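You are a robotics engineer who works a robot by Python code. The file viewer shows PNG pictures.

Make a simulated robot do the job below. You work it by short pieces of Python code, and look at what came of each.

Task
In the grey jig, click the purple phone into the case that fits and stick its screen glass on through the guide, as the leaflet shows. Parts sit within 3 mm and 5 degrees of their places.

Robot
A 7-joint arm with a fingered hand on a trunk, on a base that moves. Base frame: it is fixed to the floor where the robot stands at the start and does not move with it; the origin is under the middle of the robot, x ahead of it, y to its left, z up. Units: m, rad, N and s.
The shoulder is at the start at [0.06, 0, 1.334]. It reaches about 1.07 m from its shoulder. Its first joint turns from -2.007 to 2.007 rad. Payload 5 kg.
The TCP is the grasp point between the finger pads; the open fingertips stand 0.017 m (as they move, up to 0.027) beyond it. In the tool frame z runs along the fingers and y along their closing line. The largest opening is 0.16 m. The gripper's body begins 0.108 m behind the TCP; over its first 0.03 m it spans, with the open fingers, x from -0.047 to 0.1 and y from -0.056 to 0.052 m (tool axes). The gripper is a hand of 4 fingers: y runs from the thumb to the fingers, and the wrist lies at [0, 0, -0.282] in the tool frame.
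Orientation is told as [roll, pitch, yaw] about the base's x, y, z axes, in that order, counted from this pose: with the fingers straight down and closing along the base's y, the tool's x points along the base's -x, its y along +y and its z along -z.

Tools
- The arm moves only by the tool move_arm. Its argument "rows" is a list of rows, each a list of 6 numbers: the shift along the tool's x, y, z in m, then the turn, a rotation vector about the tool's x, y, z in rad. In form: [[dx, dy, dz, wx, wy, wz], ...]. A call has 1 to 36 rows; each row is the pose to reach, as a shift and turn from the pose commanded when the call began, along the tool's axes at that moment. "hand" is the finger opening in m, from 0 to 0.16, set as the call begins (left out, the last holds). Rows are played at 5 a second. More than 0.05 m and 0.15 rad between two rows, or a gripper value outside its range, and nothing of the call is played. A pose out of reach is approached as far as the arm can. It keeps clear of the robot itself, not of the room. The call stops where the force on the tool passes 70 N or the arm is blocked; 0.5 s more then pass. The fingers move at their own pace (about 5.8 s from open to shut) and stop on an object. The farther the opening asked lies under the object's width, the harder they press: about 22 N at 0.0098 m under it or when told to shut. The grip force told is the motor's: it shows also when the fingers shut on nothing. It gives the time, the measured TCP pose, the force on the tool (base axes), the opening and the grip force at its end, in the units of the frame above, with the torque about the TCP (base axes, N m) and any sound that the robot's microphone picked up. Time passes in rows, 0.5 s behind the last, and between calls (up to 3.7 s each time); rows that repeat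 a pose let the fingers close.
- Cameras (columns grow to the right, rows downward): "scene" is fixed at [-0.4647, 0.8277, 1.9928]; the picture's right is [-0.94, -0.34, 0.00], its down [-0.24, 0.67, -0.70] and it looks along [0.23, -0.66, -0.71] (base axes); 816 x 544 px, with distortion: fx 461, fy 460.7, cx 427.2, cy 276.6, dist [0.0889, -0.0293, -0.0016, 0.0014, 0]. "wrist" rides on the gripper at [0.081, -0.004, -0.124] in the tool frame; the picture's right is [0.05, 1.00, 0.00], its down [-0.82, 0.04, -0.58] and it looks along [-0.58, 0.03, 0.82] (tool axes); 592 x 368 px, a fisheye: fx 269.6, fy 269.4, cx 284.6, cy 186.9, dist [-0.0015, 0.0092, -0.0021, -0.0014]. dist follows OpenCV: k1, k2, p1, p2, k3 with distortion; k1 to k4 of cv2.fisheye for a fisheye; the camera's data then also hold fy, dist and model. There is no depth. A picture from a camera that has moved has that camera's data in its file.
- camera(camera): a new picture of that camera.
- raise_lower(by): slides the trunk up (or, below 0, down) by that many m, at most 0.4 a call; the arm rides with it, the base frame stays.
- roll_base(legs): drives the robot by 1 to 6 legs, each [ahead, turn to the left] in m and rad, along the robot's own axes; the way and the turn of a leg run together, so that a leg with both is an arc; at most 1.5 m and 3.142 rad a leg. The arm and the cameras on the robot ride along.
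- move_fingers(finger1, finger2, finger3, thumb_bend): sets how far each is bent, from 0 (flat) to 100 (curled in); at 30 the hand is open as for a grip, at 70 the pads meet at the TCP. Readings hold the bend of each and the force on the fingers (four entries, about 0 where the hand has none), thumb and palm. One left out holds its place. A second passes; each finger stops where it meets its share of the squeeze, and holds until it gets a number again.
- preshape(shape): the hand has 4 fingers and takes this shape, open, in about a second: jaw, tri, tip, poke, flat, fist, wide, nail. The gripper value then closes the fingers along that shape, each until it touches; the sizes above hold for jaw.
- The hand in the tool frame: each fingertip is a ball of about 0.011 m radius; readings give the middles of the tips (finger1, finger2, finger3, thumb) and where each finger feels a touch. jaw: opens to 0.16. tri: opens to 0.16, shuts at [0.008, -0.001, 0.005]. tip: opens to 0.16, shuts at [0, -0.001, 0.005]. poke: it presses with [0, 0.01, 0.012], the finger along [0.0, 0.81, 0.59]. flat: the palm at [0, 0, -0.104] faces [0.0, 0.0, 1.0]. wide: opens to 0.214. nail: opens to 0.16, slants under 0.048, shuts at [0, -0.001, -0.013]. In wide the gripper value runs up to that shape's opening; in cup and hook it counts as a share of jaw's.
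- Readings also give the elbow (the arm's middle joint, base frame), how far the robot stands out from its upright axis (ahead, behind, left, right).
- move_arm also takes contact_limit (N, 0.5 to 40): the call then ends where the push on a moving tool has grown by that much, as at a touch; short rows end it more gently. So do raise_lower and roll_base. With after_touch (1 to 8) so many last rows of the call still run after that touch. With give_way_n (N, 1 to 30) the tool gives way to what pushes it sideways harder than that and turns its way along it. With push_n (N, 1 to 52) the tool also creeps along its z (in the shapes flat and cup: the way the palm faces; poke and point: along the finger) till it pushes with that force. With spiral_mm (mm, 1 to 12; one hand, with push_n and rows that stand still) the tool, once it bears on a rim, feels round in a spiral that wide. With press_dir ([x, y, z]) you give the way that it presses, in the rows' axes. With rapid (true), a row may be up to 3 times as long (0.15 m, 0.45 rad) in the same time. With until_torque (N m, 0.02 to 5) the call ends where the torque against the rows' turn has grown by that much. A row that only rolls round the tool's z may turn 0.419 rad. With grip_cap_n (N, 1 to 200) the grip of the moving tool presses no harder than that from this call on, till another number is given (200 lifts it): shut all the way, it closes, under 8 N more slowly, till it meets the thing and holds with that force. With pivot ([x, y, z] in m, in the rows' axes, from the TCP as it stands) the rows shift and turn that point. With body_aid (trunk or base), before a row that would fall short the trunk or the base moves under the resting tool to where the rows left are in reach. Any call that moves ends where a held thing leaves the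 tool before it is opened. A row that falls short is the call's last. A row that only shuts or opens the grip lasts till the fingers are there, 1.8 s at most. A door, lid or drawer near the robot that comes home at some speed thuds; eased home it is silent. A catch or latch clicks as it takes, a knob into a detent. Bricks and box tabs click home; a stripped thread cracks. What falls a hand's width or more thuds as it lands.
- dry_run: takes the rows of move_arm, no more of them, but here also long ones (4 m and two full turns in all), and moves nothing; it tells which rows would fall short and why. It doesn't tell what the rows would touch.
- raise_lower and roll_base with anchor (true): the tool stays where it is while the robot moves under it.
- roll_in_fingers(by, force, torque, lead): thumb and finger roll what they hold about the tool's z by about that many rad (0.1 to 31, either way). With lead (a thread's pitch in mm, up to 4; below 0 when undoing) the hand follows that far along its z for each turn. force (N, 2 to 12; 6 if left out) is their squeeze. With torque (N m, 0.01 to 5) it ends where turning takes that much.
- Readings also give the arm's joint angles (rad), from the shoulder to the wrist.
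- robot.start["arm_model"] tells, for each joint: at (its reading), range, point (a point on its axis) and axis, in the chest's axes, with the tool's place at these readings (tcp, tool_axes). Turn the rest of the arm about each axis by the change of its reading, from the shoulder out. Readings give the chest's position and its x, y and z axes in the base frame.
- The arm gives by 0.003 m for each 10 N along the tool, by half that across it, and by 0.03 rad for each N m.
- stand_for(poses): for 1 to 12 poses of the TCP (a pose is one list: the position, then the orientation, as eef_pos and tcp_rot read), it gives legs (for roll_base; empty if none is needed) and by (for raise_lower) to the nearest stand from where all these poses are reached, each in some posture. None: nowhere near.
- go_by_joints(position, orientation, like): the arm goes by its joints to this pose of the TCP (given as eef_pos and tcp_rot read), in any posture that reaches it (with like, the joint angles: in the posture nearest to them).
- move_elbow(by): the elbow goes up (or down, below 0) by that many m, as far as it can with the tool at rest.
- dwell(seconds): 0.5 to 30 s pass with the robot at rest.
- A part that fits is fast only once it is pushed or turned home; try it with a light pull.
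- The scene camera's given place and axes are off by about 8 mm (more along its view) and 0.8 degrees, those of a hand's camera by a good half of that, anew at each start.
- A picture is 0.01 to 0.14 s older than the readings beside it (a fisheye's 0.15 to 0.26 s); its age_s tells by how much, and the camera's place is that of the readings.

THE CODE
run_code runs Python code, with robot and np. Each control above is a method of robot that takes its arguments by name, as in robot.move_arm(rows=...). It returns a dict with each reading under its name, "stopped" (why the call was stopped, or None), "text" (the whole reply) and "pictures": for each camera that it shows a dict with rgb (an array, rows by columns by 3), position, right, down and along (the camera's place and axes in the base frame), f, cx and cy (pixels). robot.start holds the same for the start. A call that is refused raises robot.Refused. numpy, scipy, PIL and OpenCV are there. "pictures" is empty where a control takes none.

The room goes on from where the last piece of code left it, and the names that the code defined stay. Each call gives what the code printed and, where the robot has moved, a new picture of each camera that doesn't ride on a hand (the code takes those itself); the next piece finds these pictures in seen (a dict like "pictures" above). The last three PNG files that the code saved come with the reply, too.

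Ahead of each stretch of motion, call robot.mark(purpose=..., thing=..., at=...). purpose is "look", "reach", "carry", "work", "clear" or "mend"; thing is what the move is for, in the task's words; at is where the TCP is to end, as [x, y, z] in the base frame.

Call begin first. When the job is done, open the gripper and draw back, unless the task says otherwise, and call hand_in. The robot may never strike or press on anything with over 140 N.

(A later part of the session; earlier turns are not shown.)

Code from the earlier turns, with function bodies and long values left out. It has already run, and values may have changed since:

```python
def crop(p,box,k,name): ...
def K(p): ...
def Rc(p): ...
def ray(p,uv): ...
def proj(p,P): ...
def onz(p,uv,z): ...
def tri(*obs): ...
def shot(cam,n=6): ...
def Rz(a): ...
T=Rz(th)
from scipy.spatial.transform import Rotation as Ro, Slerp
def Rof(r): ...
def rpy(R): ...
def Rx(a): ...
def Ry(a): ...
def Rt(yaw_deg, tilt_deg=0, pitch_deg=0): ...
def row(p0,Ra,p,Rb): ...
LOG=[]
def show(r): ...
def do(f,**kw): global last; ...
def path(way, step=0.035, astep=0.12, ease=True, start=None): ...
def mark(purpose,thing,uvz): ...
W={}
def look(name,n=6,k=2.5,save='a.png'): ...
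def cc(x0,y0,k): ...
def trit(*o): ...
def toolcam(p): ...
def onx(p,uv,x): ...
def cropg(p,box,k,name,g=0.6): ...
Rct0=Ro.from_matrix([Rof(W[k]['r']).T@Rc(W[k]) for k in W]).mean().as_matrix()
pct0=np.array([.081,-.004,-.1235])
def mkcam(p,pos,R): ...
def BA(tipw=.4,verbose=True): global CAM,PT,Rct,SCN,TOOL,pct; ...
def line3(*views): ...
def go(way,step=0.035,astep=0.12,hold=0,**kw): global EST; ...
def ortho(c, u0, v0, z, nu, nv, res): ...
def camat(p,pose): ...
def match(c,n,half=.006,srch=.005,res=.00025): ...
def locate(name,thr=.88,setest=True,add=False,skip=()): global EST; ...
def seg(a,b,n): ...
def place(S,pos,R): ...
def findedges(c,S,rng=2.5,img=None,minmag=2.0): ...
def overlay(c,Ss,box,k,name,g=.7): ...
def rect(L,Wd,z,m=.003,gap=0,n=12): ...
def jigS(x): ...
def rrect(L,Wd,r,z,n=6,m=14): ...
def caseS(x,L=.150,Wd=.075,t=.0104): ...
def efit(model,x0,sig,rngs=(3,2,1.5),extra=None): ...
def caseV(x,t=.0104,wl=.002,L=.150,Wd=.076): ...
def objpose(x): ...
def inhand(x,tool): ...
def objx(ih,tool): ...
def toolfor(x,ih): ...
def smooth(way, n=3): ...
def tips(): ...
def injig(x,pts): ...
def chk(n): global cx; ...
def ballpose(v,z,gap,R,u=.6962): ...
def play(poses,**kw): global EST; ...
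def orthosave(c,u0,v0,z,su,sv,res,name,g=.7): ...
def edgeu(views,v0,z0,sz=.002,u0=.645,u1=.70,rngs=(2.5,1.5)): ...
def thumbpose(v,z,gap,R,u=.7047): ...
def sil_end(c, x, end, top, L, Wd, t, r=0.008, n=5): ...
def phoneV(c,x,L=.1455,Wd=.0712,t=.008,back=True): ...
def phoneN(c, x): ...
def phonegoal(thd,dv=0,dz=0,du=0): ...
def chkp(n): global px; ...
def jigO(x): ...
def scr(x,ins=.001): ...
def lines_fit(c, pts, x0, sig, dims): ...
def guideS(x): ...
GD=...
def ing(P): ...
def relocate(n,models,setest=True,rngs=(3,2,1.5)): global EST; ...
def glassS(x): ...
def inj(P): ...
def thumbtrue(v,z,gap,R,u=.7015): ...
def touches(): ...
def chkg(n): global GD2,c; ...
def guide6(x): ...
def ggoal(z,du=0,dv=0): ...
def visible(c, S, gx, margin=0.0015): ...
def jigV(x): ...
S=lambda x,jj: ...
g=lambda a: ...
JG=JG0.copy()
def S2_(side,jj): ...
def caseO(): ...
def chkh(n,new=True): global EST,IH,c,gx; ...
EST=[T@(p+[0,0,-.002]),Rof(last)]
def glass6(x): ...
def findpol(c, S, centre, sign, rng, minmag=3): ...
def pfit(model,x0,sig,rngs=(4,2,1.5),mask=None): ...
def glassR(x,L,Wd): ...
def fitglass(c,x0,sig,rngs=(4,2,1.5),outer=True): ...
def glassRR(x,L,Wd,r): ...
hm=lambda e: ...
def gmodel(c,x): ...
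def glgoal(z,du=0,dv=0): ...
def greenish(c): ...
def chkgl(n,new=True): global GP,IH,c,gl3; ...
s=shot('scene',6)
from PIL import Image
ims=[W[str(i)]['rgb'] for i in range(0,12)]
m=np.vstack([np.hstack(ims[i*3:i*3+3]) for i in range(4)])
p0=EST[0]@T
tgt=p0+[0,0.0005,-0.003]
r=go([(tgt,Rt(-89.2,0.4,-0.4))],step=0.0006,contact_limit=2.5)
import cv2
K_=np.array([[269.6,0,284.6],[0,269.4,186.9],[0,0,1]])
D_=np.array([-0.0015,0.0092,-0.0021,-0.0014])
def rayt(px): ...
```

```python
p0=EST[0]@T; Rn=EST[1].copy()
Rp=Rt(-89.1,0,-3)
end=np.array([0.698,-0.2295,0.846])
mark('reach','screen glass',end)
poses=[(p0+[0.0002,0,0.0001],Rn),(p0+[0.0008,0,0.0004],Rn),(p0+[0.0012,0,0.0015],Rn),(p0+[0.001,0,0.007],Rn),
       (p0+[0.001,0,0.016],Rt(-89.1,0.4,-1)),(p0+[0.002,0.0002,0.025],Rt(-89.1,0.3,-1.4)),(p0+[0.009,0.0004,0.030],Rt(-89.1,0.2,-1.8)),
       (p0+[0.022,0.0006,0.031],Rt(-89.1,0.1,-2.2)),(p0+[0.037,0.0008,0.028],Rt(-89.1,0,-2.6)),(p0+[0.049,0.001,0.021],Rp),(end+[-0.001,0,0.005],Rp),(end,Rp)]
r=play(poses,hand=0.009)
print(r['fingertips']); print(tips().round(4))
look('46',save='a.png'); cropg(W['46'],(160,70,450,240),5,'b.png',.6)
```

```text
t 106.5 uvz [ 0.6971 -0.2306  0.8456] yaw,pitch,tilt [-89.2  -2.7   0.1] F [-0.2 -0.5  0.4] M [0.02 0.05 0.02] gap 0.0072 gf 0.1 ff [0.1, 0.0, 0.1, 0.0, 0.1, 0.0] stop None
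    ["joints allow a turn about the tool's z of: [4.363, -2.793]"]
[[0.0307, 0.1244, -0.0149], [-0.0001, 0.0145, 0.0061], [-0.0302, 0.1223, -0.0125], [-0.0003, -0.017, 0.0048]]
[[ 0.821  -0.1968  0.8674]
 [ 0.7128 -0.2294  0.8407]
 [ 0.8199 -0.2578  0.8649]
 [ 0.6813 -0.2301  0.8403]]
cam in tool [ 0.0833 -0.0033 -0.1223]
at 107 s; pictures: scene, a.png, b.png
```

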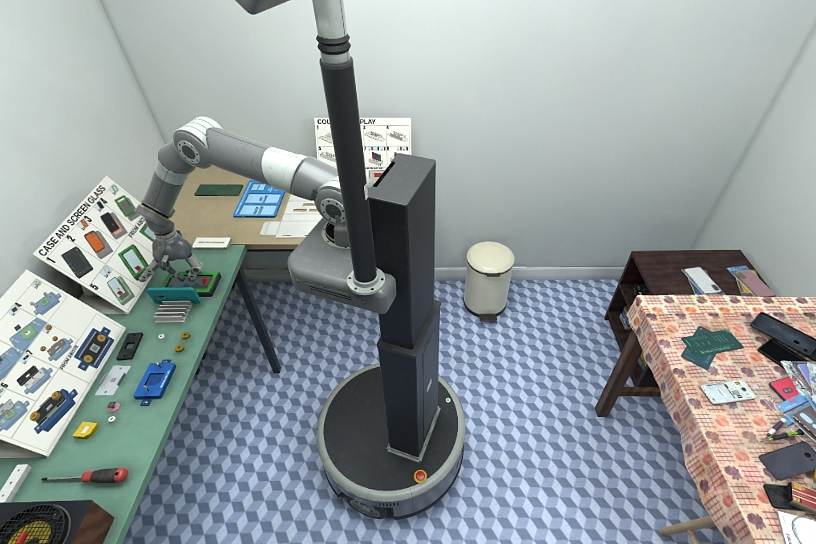

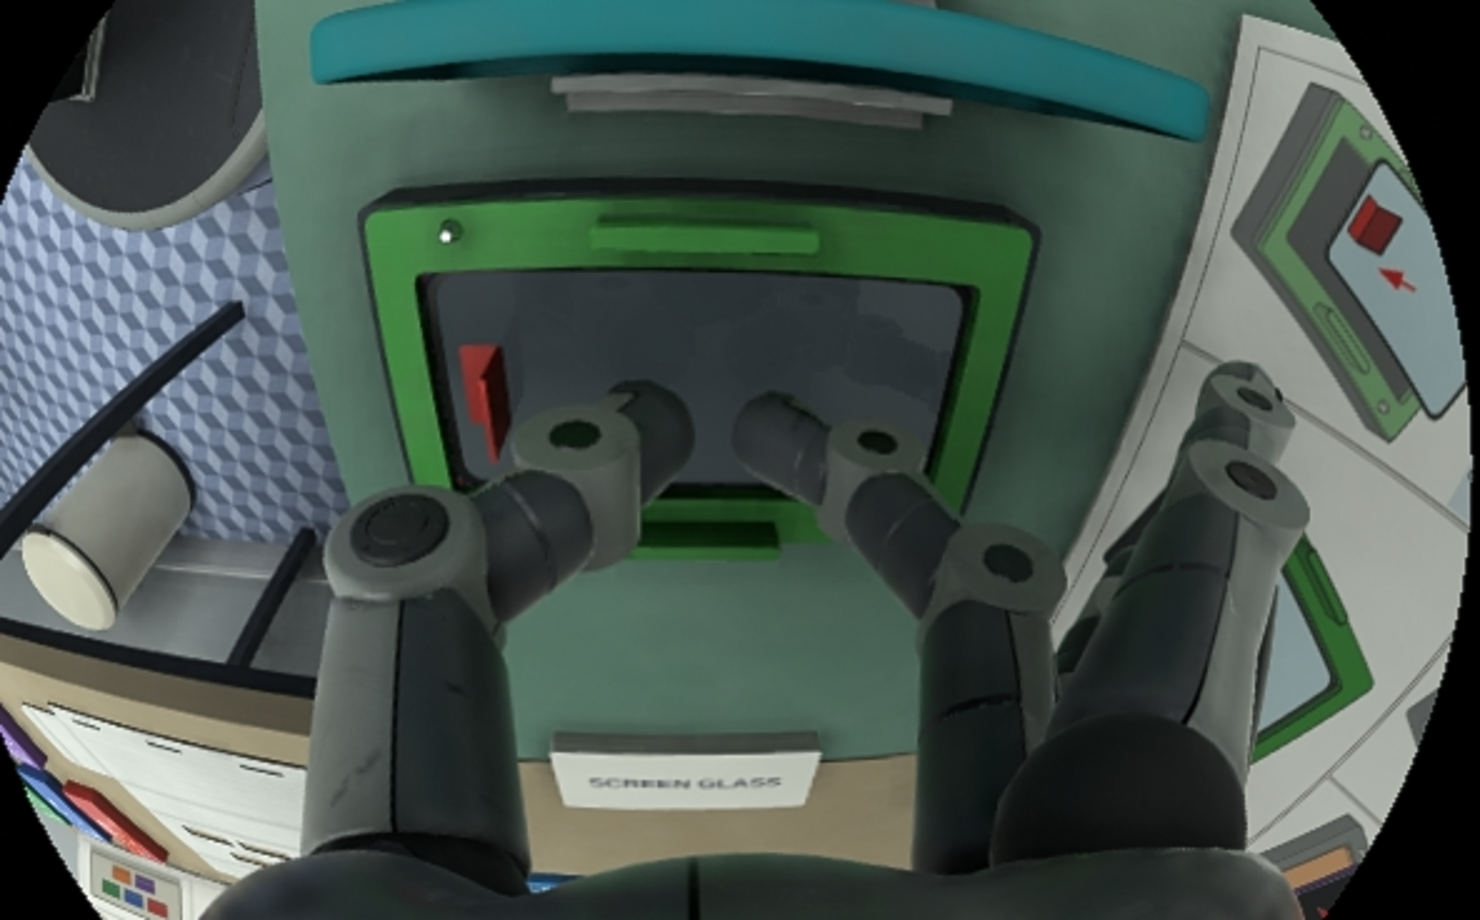

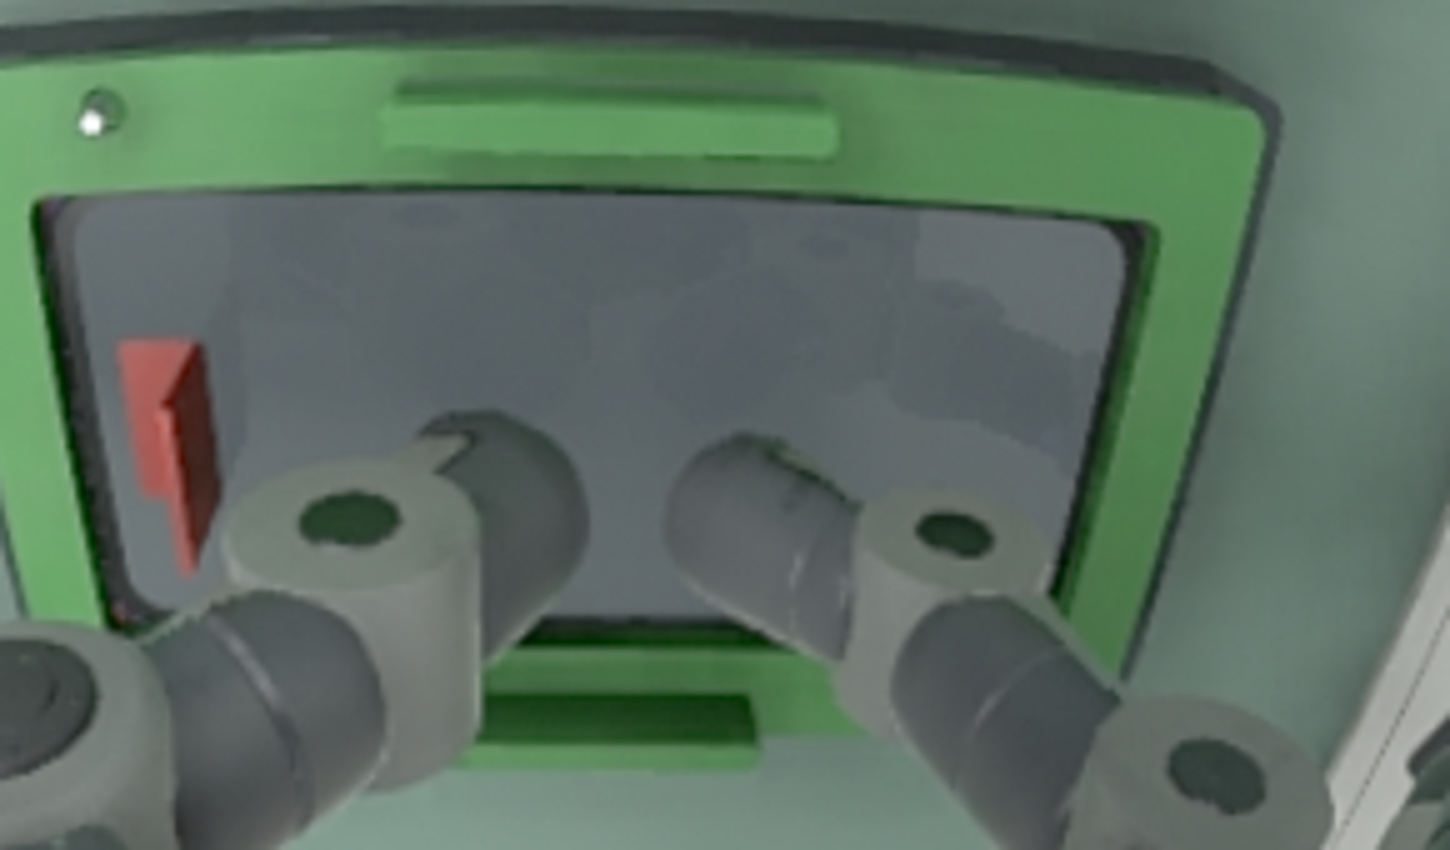

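```python
tgt=np.array([0.698,-0.2295,0.835])
mark('work','screen glass',tgt)
r=go([(tgt,Rp)],step=0.0018,contact_limit=4)
print(touches())
r=do(robot.move_arm,rows=[[0]*6]*10,push_n=15)
EST=[np.array(r['eef_pos']),Rof(r)]
print(r['text'])
look('47',save=None); cropg(W['47'],(130,60,450,240),4.5,'b.png',.6)
```

```text
t 108.3 uvz [ 0.6991 -0.2309  0.8386] yaw,pitch,tilt [-89.2  -2.7   0.1] F [-0.7 -0.4 -0.6] M [-0.03 -0.01  0.03] gap 0.0074 gf 0.1 ff [0.1, 0.1, 0.0, 0.1, 0.1, 0.0] stop stopped in row 6: the force on the tool changed by as much as was asked; the commanded pose now lies on the row's line, as far along as the tool got
    ["joints allow a turn about the tool's z of: [4.363, -2.793]", "stopped in row 6: the force on the tool changed by as much as was asked; the commanded pose now lies on the row's line, as far along as the tool got"]
[]
t 110.5 uvz [ 0.6981 -0.2294  0.8383] yaw,pitch,tilt [-89.3  -2.3   0. ] F [-3.   1.3 16. ] M [-0.01  0.32  0.03] gap 0.0085 gf 0.0 ff [0.0, 0.0, 0.2, 0.0, 15.7, 0.0] stop None
    ['mean force: [-3.13, -0.27, 13.59]', 'touch: [-, -, -, [0.0, -0.0195, 0.0193]]', "joints allow a turn about the tool's z of: [4.189, -2.793]"]
time_s: 110.5
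eef_pos: [0.7347, 0.0161, 0.8383]
tcp_rot: [0.04, 0.0, -1.219]
contact_force: [-3.2, 0.2, 16.0]
mean force: [-3.13, -0.27, 13.59]
moment: [-0.12, 0.3, 0.03]
finger_gap: 0.0085
grasp_force: 0.0
shape: tip
bend: [1.0, 68.0, 3.0, 68.0]
finger forces: [0.0, 0.0, 0.2, 0.0, 15.7, 0.0]
fingertips: [[0.0307, 0.1244, -0.0149], [-0.0001, 0.0145, 0.0061], [-0.0302, 0.1223, -0.0125], [-0.0001, -0.0174, 0.0043]]
touch: [-, -, -, [0.0, -0.0195, 0.0193]]
joint angles: [-0.014, 1.307, 0.003, 1.138, -0.183, 0.766, -0.548]
elbow: [0.4459, 0.0053, 1.3952]
joints allow a turn about the tool's z of: [4.189, -2.793]
trunk travel left (down, up): [-0.942, 0.048]
robot x, y, heading: [-0.0012, 0.001, 0.003]
stands out: [0.878, 0.302, 0.345, 0.345]
chest position: [-0.0008, 0.0011, 1.3327]
chest axes: [[1.0, 0.0, 0.0012], [0.0, 1.0, 0.0], [-0.0012, 0.0, 1.0]]
cam in tool [ 0.081  -0.0033 -0.1222]
at 111 s; pictures: scene, b.png
```

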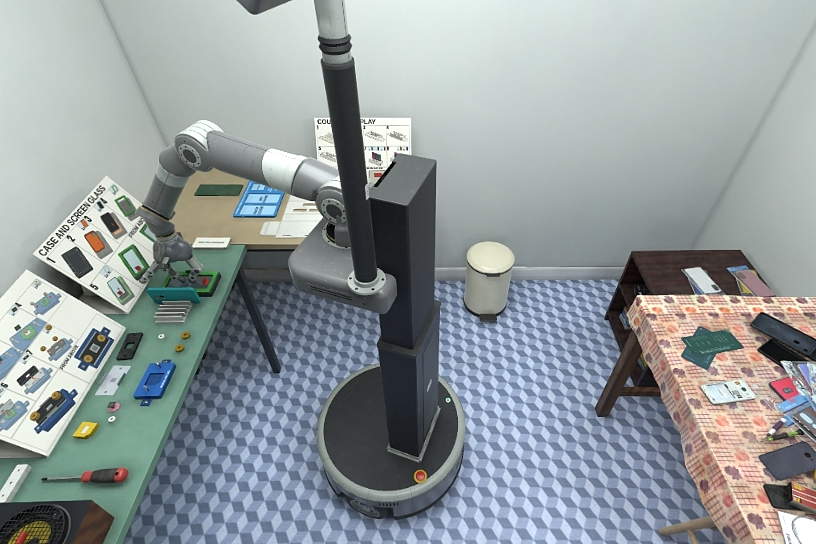

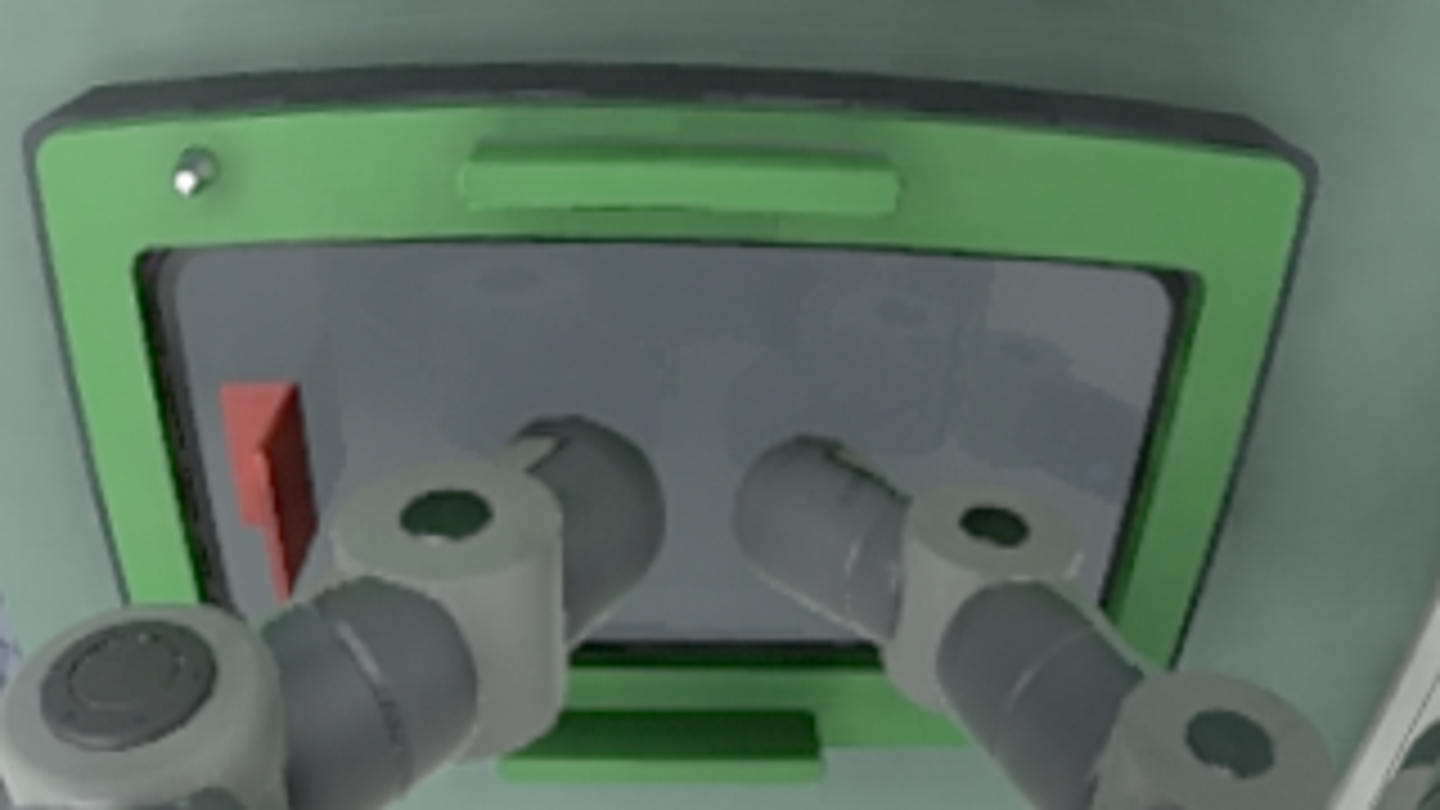

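```python
for k,v in PT.items(): print(k,np.round(v,4))
print(EST[0]@T)
```

```text
pNL [ 0.6205 -0.1929  0.82  ]
pFL [ 0.7713 -0.19    0.8201]
pFR [ 0.7726 -0.267   0.8201]
pNR [ 0.622  -0.2693  0.82  ]
nNL [ 0.6738 -0.1796  0.82  ]
nFL [ 0.7176 -0.1784  0.82  ]
nFR [ 0.7194 -0.2799  0.8201]
nNR [ 0.6759 -0.2809  0.8201]
ghN [ 0.6363 -0.3126  0.8068]
ghF [ 0.7608 -0.3964  0.8067]
gwNL [ 0.6259 -0.3242  0.8066]
gwFL [ 0.768  -0.3167  0.8068]
gwFR [ 0.772  -0.3849  0.8067]
gwNR [ 0.629  -0.3923  0.8066]
lfL [ 0.8499 -0.0966  0.8055]
lfR [ 0.8487 -0.5161  0.8068]
gear [ 0.6272 -0.0009  0.8143]
wgear [0.7022 0.0009 0.8091]
lf2 [ 0.8271 -0.0361  0.8078]
[ 0.6981 -0.2294  0.8383]
at 111 s; pictures: none, as the robot has not moved
```

```python
Ks=np.array([[461,0,427.2],[0,460.7,276.6],[0,0,1]]);Ds=np.array([0.0889,-0.0293,-0.0016,0.0014,0])
def rays(px):
    x,y=cv2.undistortPoints(np.array([[px]],float),Ks,Ds)[0,0]
    d=np.array(s['right'])*x+np.array(s['down'])*y+np.array(s['along']); return np.array(s['position'])@T,d@T
o,d=rays((757/7+19.5,1076/7+159.5)); f_=o+d*(0.8055-o[2])/d[2]; print('foot',f_)
o,d=rays((90/7+19.5,655/7+159.5)); t_=o+d*(f_[1]-o[1])/d[1]; print('top',t_, np.degrees(np.arctan2(t_[2]-f_[2],t_[0]-f_[0])))
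```

```text
foot [ 0.8162 -0.0564  0.8055]
top [ 0.9534 -0.0564  1.0696] 62.55560289414283
at 111 s; pictures: none, as the robot has not moved
```

```python
def chk2(n,save='a.png',box=(130,60,450,240),mask=None):
    mask=mask or hm
    c=locate(n,skip=list(PT),setest=False); cg=greenish(c)
    def gm(x):
        R=Rz(x[5])@Ry(x[4])@Rx(x[3]); w=rect(GD[4],GD[5],0,.005,n=20); w=w[(w[:,1]>.034)]
        return [(cg,place(rect(GD[6],GD[7],0,.005,n=30),x[:3],R),-1),(cg,place(w,x[:3],R),1)]
    GP=pfit(gm,np.r_[JG[:3]+[-.002,0,.0045],0,0,JG[3]],[.002,.002,.002,.003,.003,.01],rngs=(4,3,2,1.5),mask=mask)
    g=pfit(lambda x:gmodel(c,x)[1:],GP+[0,0,-.0047,0,0,0],[.001,.001,.001,.005,.005,.01],rngs=(2,1.5),mask=mask)
    p,R=objpose(GP);pg,Rg=objpose(g)
    rel=R.T@(pg-p);rr=Ro.from_matrix(R.T@Rg).as_rotvec();print('glass in guide',rel,rr)
    overlay(c,[gmodel(c,g)[1][1],gm(GP)[0][1],gm(GP)[1][1]],box,4.5,save,.6)
    return GP,g
chk2('46','a.png');chk2('47','b.png')
```

```text
located [ 0.6974 -0.2295  0.8453] [-89.22  -2.65   0.12] vs reading [0. 0. 0.] {}
pfit [ 0.6946 -0.2291  0.8221 -0.0018  0.0004  0.0189] n 125 med 0.13 inl 0.93
pfit [ 0.6952 -0.2295  0.8172 -0.0024  0.0003  0.0197] n 69 med 0.12 inl 1.0
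glass in guide [ 0.0006 -0.0005 -0.0049] [-0.0006 -0.0002  0.0008]
located [ 0.6985 -0.2294  0.838 ] [-89.25  -2.27   0.07] vs reading [0. 0. 0.] {}
pfit [ 0.6949 -0.229   0.825  -0.0016  0.0004  0.0206] n 121 med 0.13 inl 0.86
pfit [ 0.6956 -0.2295  0.8201 -0.0027  0.0004  0.0214] n 68 med 0.11 inl 1.0
glass in guide [ 0.0008 -0.0005 -0.0049] [-0.0011 -0.0001  0.0009]
at 111 s; pictures: a.png, b.png
```

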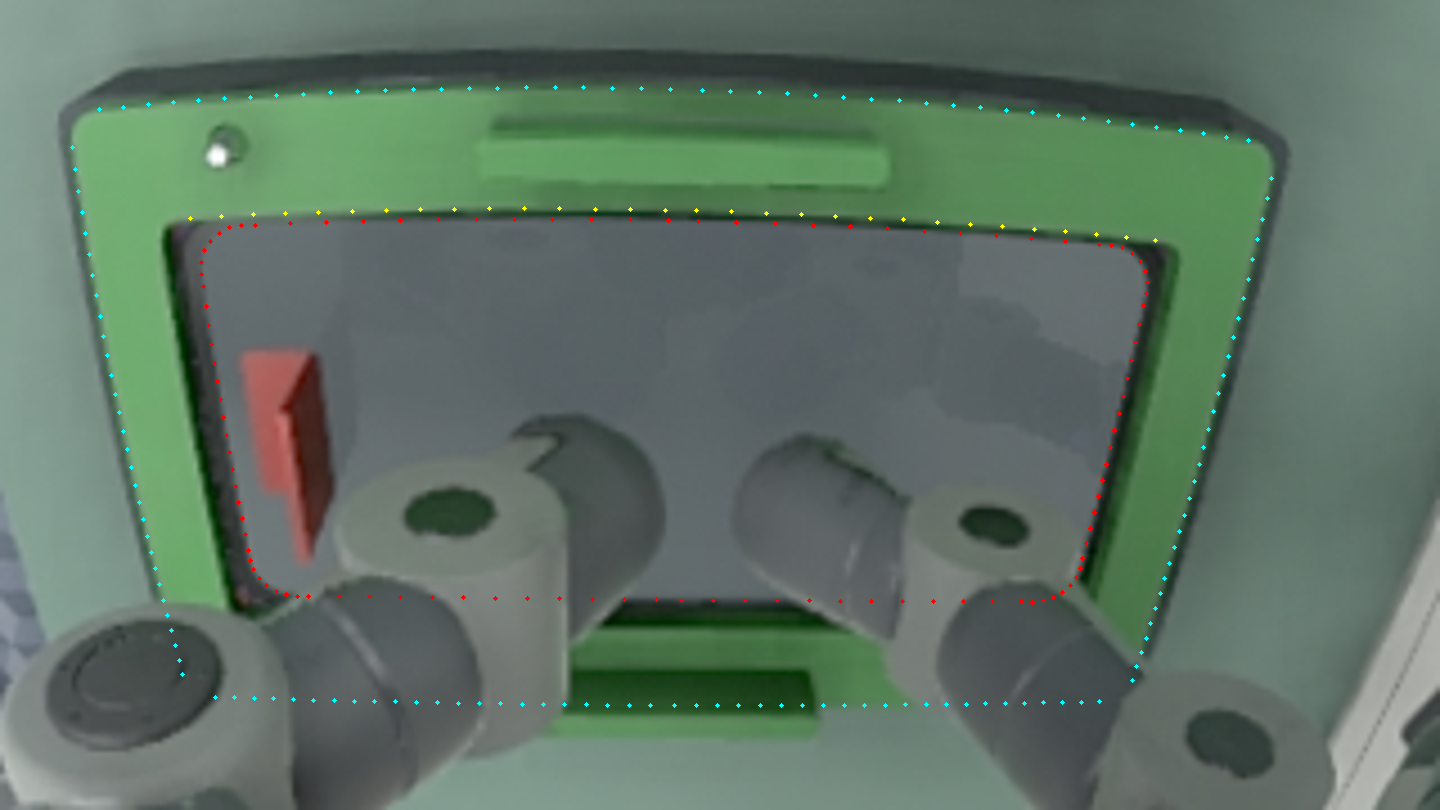

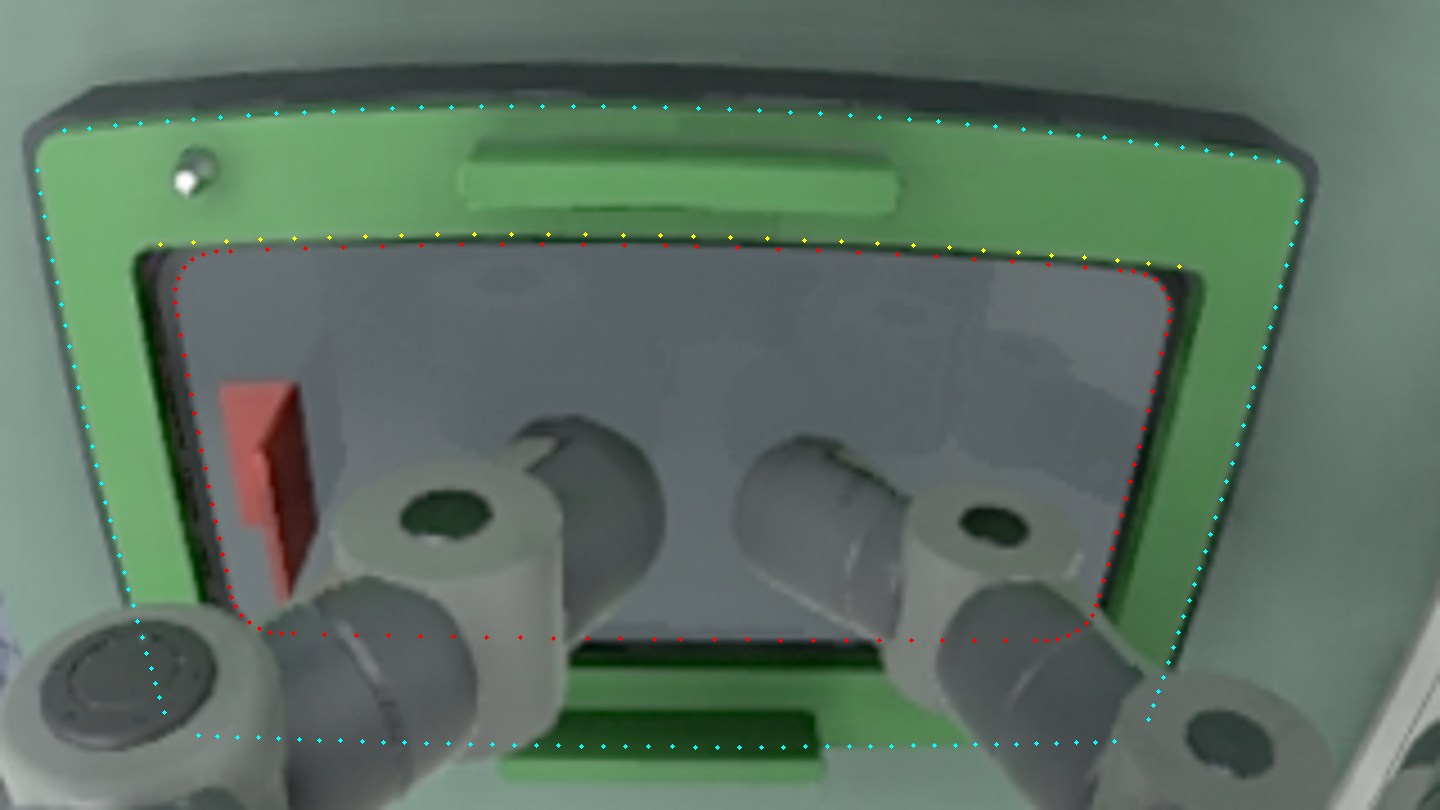

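```python
EST=[T@np.array([0.6983,-0.2295,0.8337]),Rp]
end=np.array([0.6420,-0.2305,0.861])
mark('reach','tab of the screen glass',[0.642,-0.2305,0.8425])
poses=[([0.698,-0.2295,0.839],Rp),([0.697,-0.2295,0.849],Rp),([0.692,-0.2296,0.860],Rp),([0.681,-0.2298,0.867],Rp),([0.665,-0.2301,0.869],Rp),([0.651,-0.2304,0.867],Rp),([0.6435,-0.2305,0.863],Rp),(end,Rp)]
r=play(poses)
print(tips().round(4))
look('48',save=None); GP8,g8=chk2('48','a.png',box=(200,70,500,240))
pg,Rg=objpose(g8); print('tcp for old in-hand pose', pg+Rg@np.array([-0.0523,0,0]))
```

```text
t 112.5 uvz [ 0.6425 -0.2314  0.8581] yaw,pitch,tilt [-89.3  -2.9   0. ] F [-0.  -0.4  1.3] M [-0.02 -0.    0.02] gap 0.0075 gf 0.2 ff [0.0, 0.0, 0.0, 0.0, 0.1, 0.0] stop None
    ["joints allow a turn about the tool's z of: [4.538, -2.967]"]
[[ 0.765  -0.1978  0.8824]
 [ 0.6568 -0.2304  0.8557]
 [ 0.7639 -0.2588  0.8799]
 [ 0.6249 -0.2309  0.8558]]
cam in tool [ 0.0815 -0.0032 -0.1241]
located [ 0.6429 -0.2312  0.8588] [-89.26  -2.9    0.03] vs reading [0. 0. 0.] {}
pfit [ 0.6942 -0.2296  0.8242 -0.0024  0.0026  0.0192] n 111 med 0.25 inl 0.95
pfit [ 0.695  -0.23    0.8194 -0.003   0.0045  0.0184] n 68 med 0.12 inl 1.0
glass in guide [ 0.0008 -0.0004 -0.0048] [-0.0005  0.0019 -0.0008]
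tcp for old in-hand pose [ 0.683  -0.0038  0.8196]
at 112 s; pictures: scene, a.png
```

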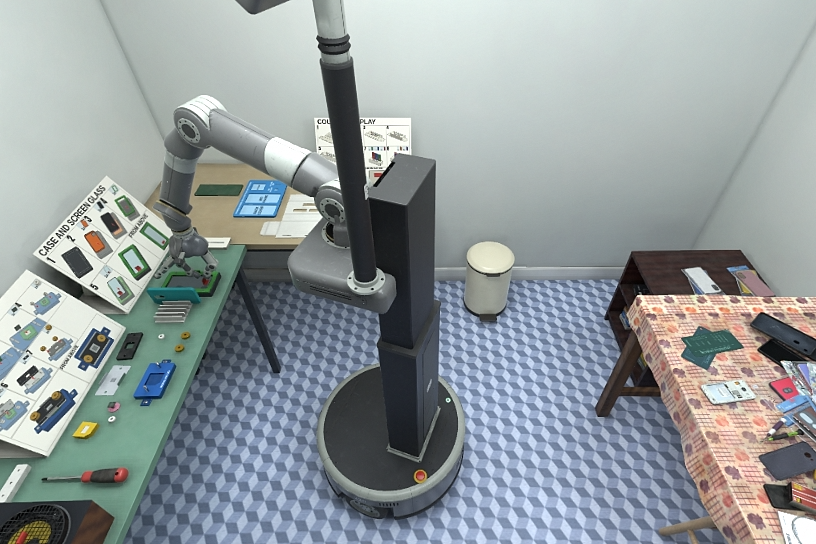

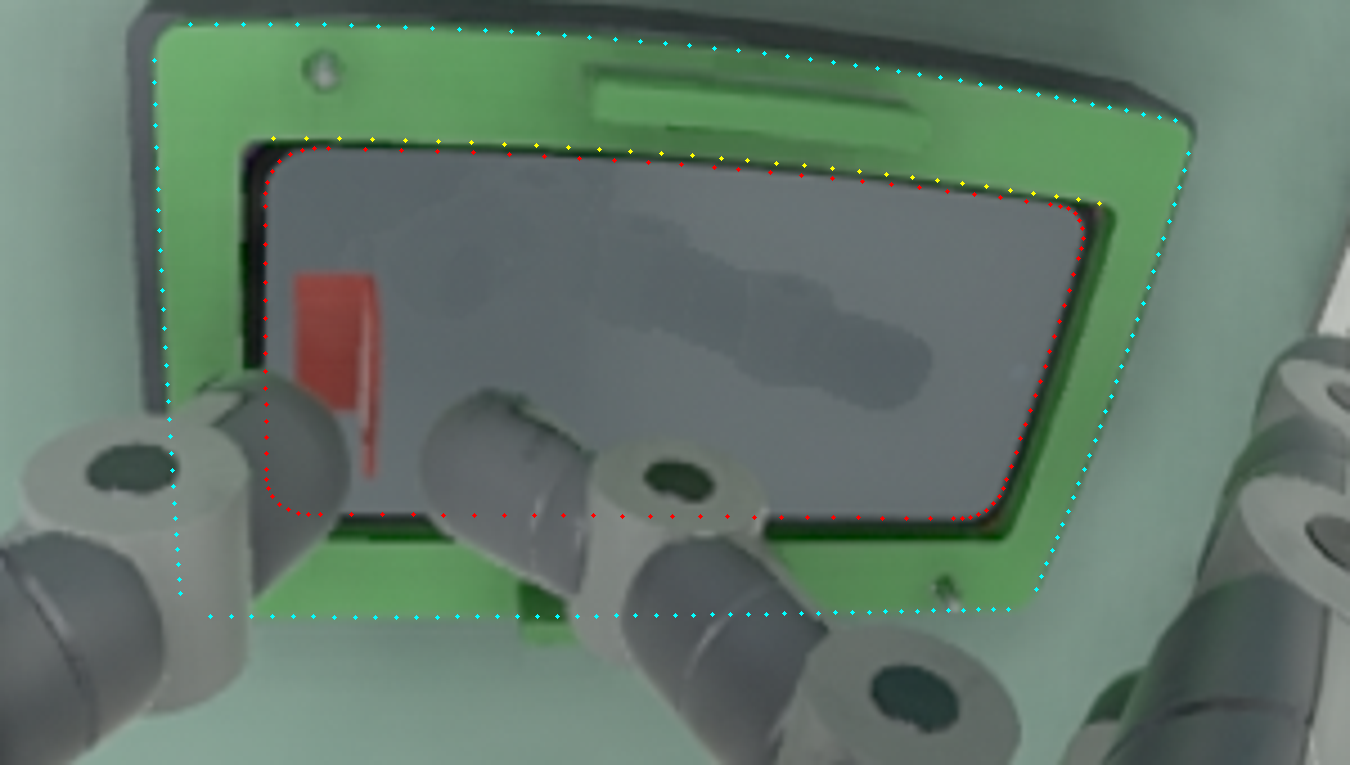

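```python
c=CAM['48']; o=np.array(c['position'])@T
for px,v in [((200+366/4.5-.4,70+305/4.5-.4),-0.219),((200+369/4.5-.4,70+477/4.5-.4),-0.243),((200+372/4.5-.4,70+275/4.5-.4),-0.219)]:
    d=(TOOL['48'][1]@rayt(px))@T; print((o+d*(v-o[1])/d[1]).round(4))
EST=[TOOL['48'][0].copy(),TOOL['48'][1].copy()]
Rq=EST[1].copy()
tgt=np.array([0.6428,-0.2311,0.8432])
r=go([(tgt,Rq)],step=0.003,contact_limit=3)
print(tips().round(4),touches())
look('49',save=None); cropg(W['49'],(200,70,500,240),4.5,'a.png')
```

```text
[ 0.6416 -0.219   0.8283]
[ 0.6431 -0.243   0.837 ]
[ 0.6429 -0.219   0.8173]
t 114.2 uvz [ 0.6428 -0.2316  0.8424] yaw,pitch,tilt [-89.2  -2.9  -0. ] F [ 0.8 -0.2  0.9] M [ 0.01 -0.03 -0.01] gap 0.0075 gf 0.0 ff [0.1, 0.0, 0.0, 0.0, 0.3, 0.1] stop None
    ['touch: [-, -, -, [-0.0084, -0.0199, 0.0181]]', "joints allow a turn about the tool's z of: [4.538, -2.967]"]
[[ 0.7659 -0.1988  0.8644]
 [ 0.6576 -0.231   0.8378]
 [ 0.7647 -0.2597  0.8619]
 [ 0.6256 -0.2314  0.838 ]] [None, None, None, array([ 0.624 , -0.2397,  0.8241])]
cam in tool [ 0.0823 -0.0049 -0.1227]
at 114 s; pictures: scene, a.png
```

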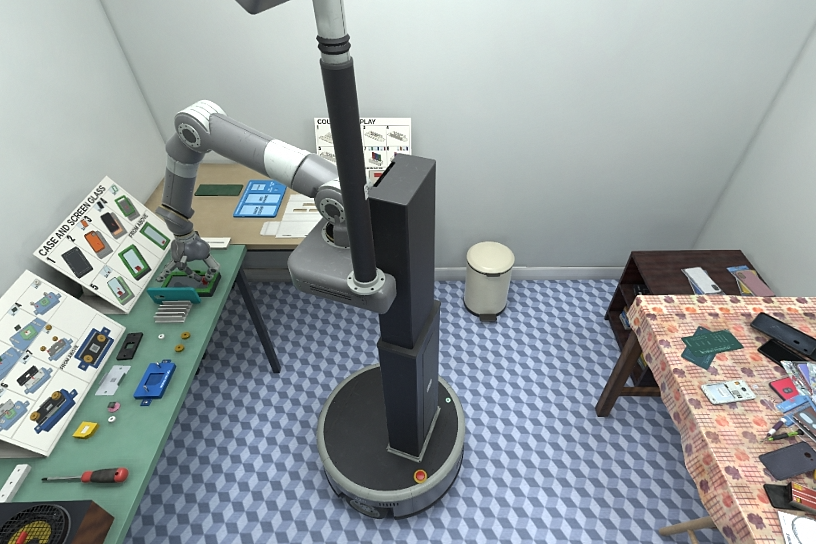

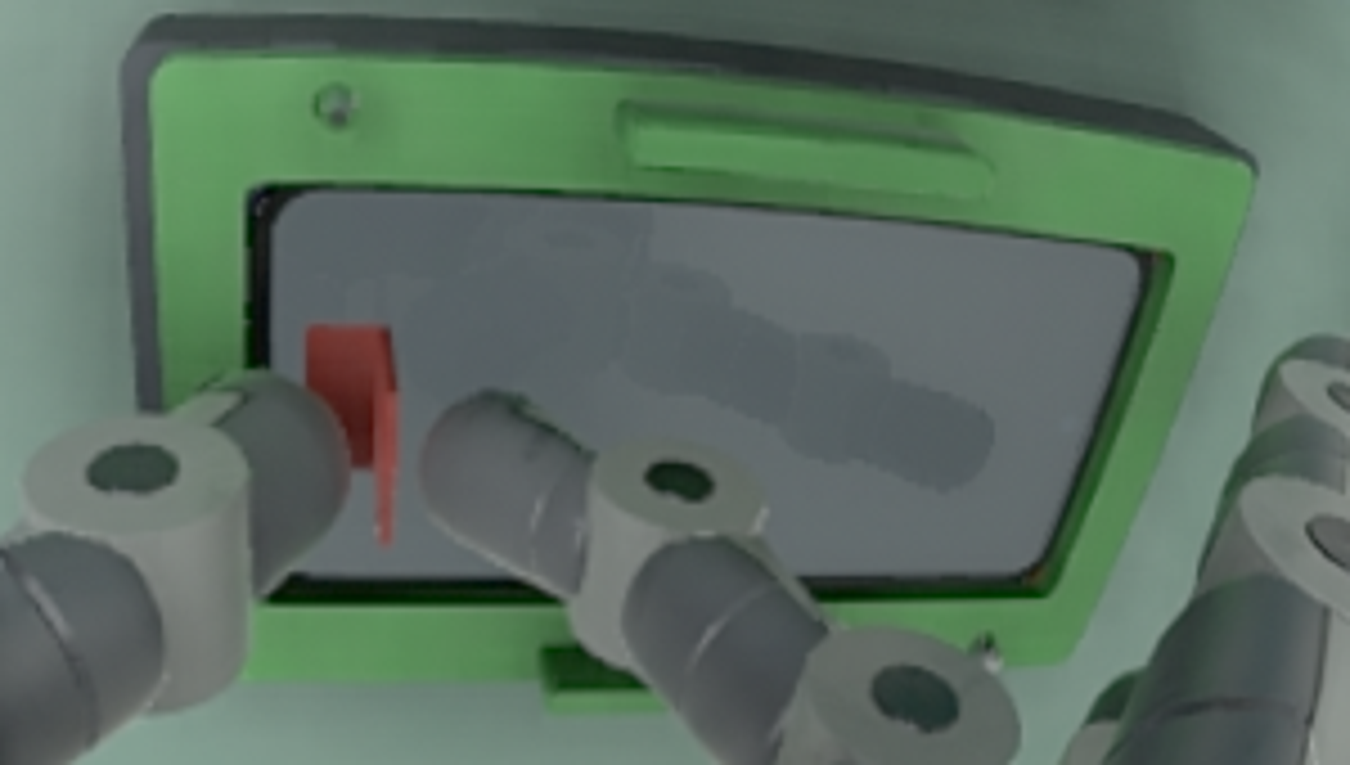

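```python
p0=EST[0]@T
mark('work','tab of the screen glass',p0+[0,0,-0.002])
r=play([(p0+[0,0,-0.0005],Rq),(p0+[0,0,-0.0015],Rq)]+[(p0+[0,0,-0.002],Rq)]*6,hand=0,grip_cap_n=6)
print(tips().round(4),touches())
look('50',save=None); chk2('50','a.png',box=(200,70,500,240))
```

```text
t 116.5 uvz [ 0.6424 -0.2308  0.8414] yaw,pitch,tilt [-89.2  -2.9  -0. ] F [-0.6 -0.3  1.7] M [-0.01 -0.01 -0.03] gap 0.0002 gf 6.5 ff [0.1, 6.0, 0.1, 0.1, 6.1, 0.0] stop None
    ['mean force: [-0.23, -0.02, 1.33]', 'touch: [-, [0.0003, -0.0001, 0.0056], -, [0.0, -0.0009, 0.004]]', "joints allow a turn about the tool's z of: [4.538, -2.967]"]
[[ 0.7389 -0.1997  0.8414]
 [ 0.6517 -0.2306  0.836 ]
 [ 0.7466 -0.26    0.8451]
 [ 0.6319 -0.2315  0.8365]] [None, array([ 0.643 , -0.2308,  0.8356]), None, array([ 0.6421, -0.2311,  0.8372])]
cam in tool [ 0.0815 -0.0043 -0.1246]
located [ 0.6422 -0.2305  0.8422] [-89.23  -2.86   0.01] vs reading [0. 0. 0.] {}
pfit [ 0.6945 -0.2295  0.8263 -0.0014  0.0026  0.0192] n 92 med 0.23 inl 0.88
pfit [ 0.6952 -0.2299  0.8218 -0.0028  0.0037  0.0188] n 52 med 0.11 inl 1.0
glass in guide [ 0.0006 -0.0004 -0.0045] [-0.0014  0.0011 -0.0004]
at 117 s; pictures: scene, a.png
```

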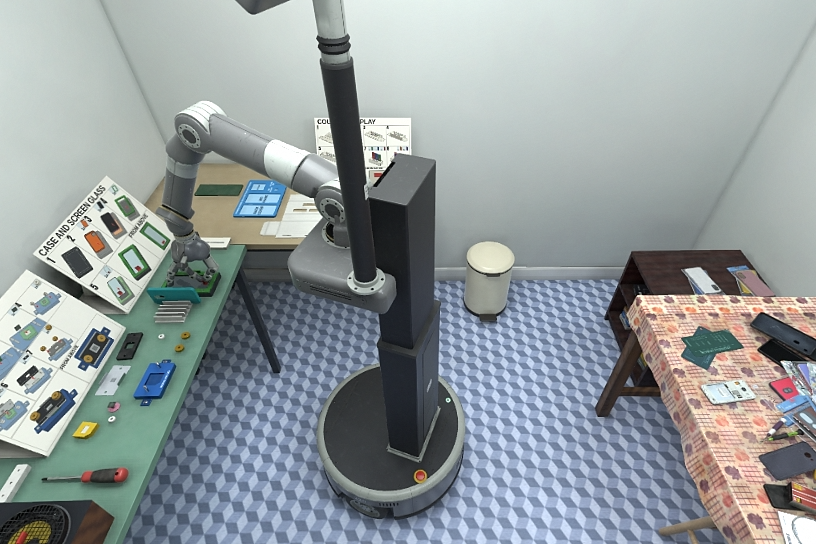

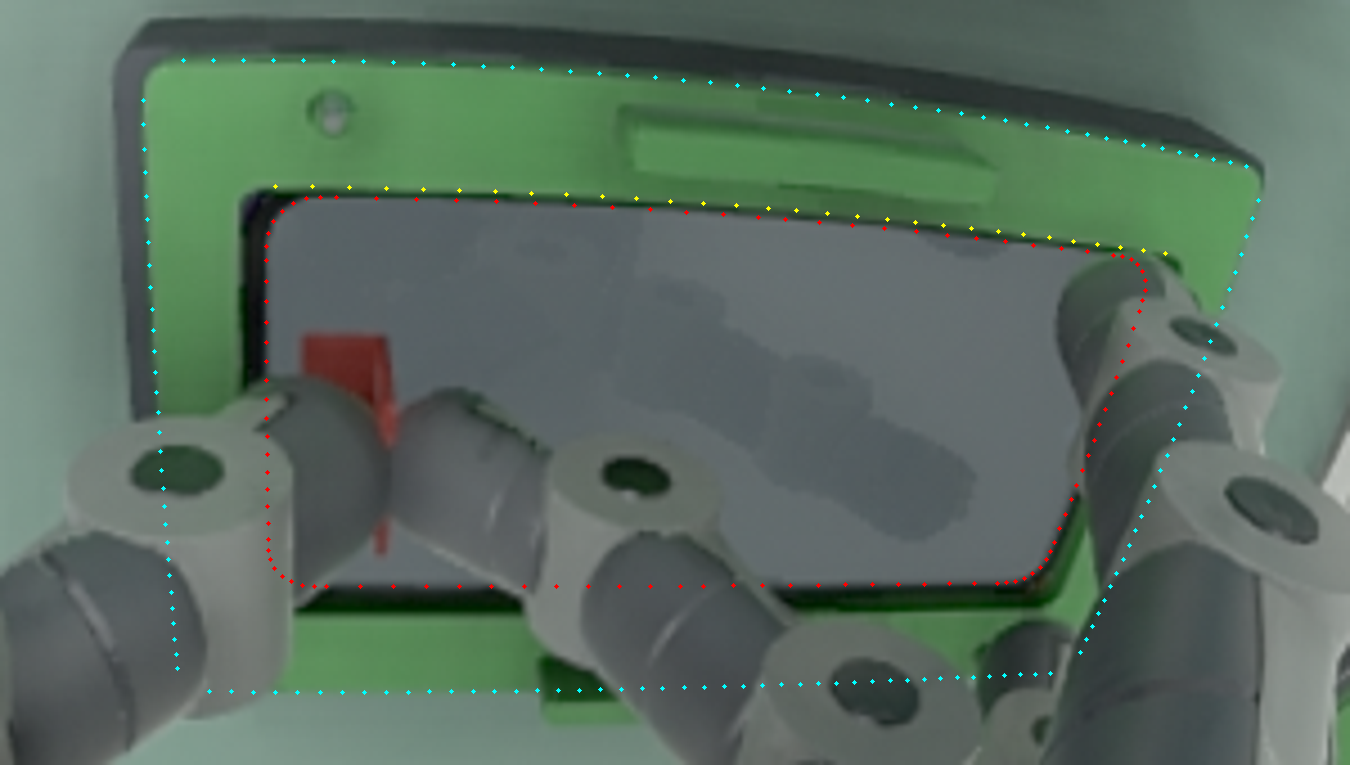

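```python
p1=EST[0]@T
mark('work','screen glass',p1+[0,0,0.0022])
r=play([(p1+[0,0,0.0008],Rq),(p1+[0,0,0.0015],Rq)]+[(p1+[0,0,0.0022],Rq)]*5)
print(tips().round(4),touches())
look('51',save=None); chk2('51','a.png',box=(200,70,500,240))
print([(round(q['time_s'],1),[l for l in q['text'].split('\n') if l.startswith('mean force')]) for q in LOG if 'mean force' in q['text']])
```

```text
t 118.1 uvz [ 0.6417 -0.231   0.8424] yaw,pitch,tilt [-89.2  -2.9  -0. ] F [ 0.4 -0.   0. ] M [-0.02 -0.02 -0.02] gap 0.0002 gf 6.0 ff [0.0, 5.7, 0.1, 0.0, 5.7, 0.1] stop None
    ['mean force: [-0.08, 0.25, -0.4]', 'touch: [-, [-0.0005, 0.0013, 0.0067], -, [-0.0002, -0.0004, 0.004]]', "joints allow a turn about the tool's z of: [4.538, -2.967]"]
[[ 0.7387 -0.1996  0.8433]
 [ 0.6517 -0.2306  0.8382]
 [ 0.7394 -0.2602  0.8446]
 [ 0.6319 -0.2315  0.8387]] [None, array([ 0.6444, -0.2316,  0.8368]), None, array([ 0.6426, -0.2313,  0.8394])]
cam in tool [ 0.0825 -0.0031 -0.1224]
located [ 0.6421 -0.2303  0.8422] [-89.19  -2.85   0.  ] vs reading [0. 0. 0.] {}
pfit [ 0.6944 -0.2293  0.8254 -0.0015  0.0027  0.0196] n 92 med 0.24 inl 0.83
pfit [ 0.695  -0.2298  0.8207 -0.0013  0.0035  0.0209] n 54 med 0.12 inl 1.0
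glass in guide [ 0.0006 -0.0006 -0.0048] [0.0002 0.0007 0.0013]
[(13.9, ['mean force: [-0.23, 0.57, 0.06]']), (42.1, ['mean force: [-0.14, 0.23, 0.11]']), (61.7, ['mean force: [-1.79, -1.59, 16.06]']), (69.9, ['mean force: [0.15, -0.21, 2.06]']), (92.7, ['mean force: [-0.03, -0.17, 0.28]']), (110.5, ['mean force: [-3.13, -0.27, 13.59]']), (116.5, ['mean force: [-0.23, -0.02, 1.33]']), (118.1, ['mean force: [-0.08, 0.25, -0.4]'])]
at 118 s; pictures: scene, a.png
```

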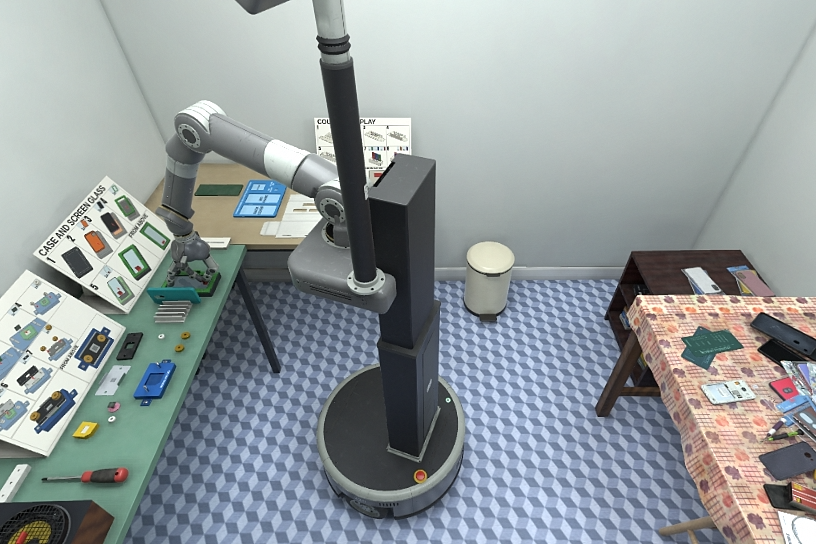

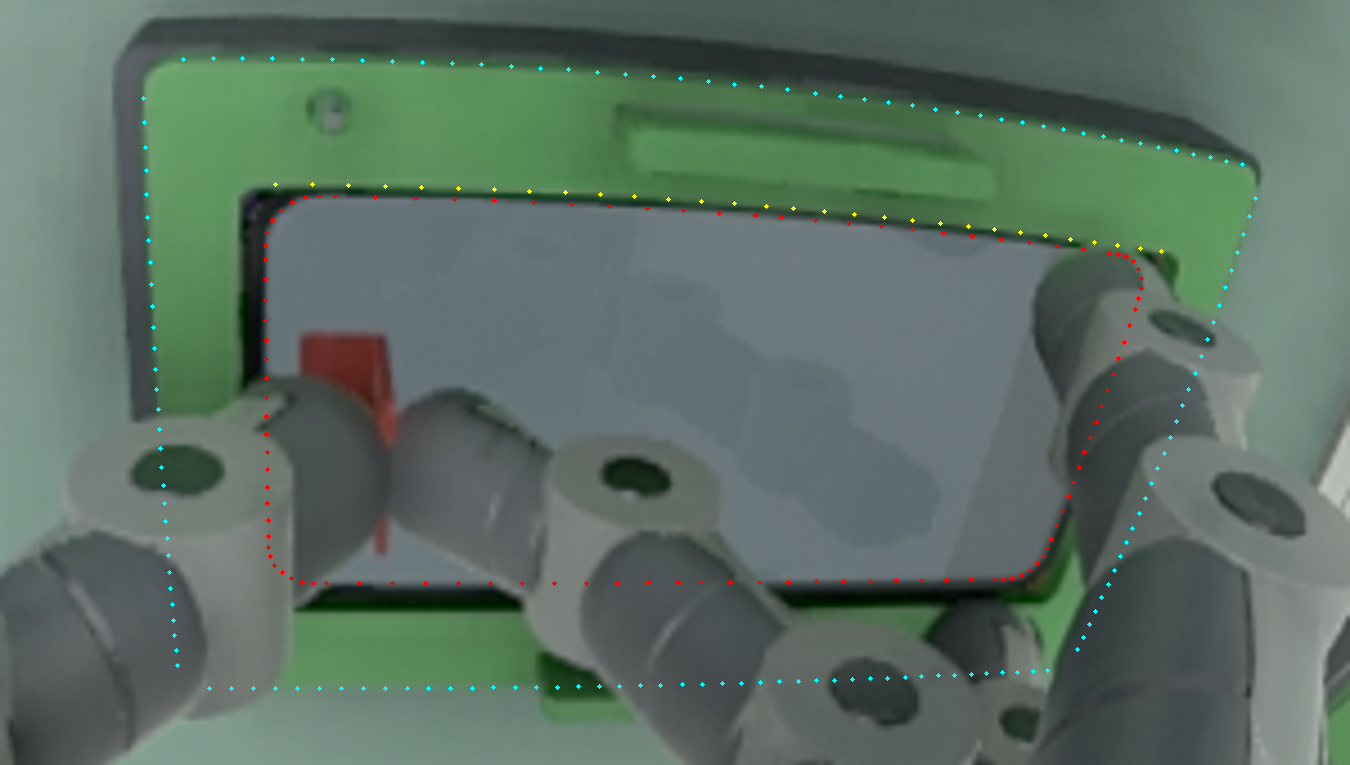

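```python
mark('work','screen glass',p1+[0,0,0.0047])
r=play([(p1+[0,0,0.003],Rq),(p1+[0,0,0.004],Rq)]+[(p1+[0,0,0.0047],Rq)]*5)
print(tips().round(4),touches())
look('52',save=None); chk2('52','a.png',box=(200,70,500,240))
ims=[(255*(W[n]['f32'][70:240,200:500]/255)**.6).astype(np.uint8) for n in ('45','50','51','52')]
m=np.vstack([np.hstack(ims[:2]),np.hstack(ims[2:])]); Image.fromarray(cv2.resize(m,None,fx=3,fy=3,interpolation=cv2.INTER_CUBIC)).save('b.png')
```

```text
t 119.6 uvz [ 0.6417 -0.2307  0.8443] yaw,pitch,tilt [-89.2  -2.9  -0. ] F [ 0.8  0.5 -0.2] M [-0.01  0.    0.02] gap 0.0002 gf 6.1 ff [0.1, 5.6, 0.1, 0.1, 5.8, 0.1] stop None
    ['mean force: [0.15, 0.02, 0.23]', 'touch: [-, [-0.0001, 0.0009, 0.0063], -, [-0.0004, -0.0013, 0.0048]]', "joints allow a turn about the tool's z of: [4.538, -2.967]"]
[[ 0.7387 -0.1996  0.8458]
 [ 0.6517 -0.2306  0.8407]
 [ 0.7394 -0.2602  0.8471]
 [ 0.6319 -0.2315  0.8412]] [None, array([ 0.644 , -0.2312,  0.8397]), None, array([ 0.6417, -0.2315,  0.841 ])]
cam in tool [ 0.0821 -0.0035 -0.1239]
located [ 0.6419 -0.2301  0.8448] [-89.23  -2.84   0.03] vs reading [0. 0. 0.] {}
pfit [ 0.6946 -0.2291  0.8255 -0.0015  0.0027  0.0192] n 94 med 0.25 inl 0.93
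pfit [ 0.6946 -0.2302  0.8207 -0.0048  0.0077  0.025 ] n 55 med 0.19 inl 1.0
glass in guide [-0.     -0.0011 -0.0048] [-0.0033  0.005   0.0058]
at 120 s; pictures: scene, a.png, b.png
```

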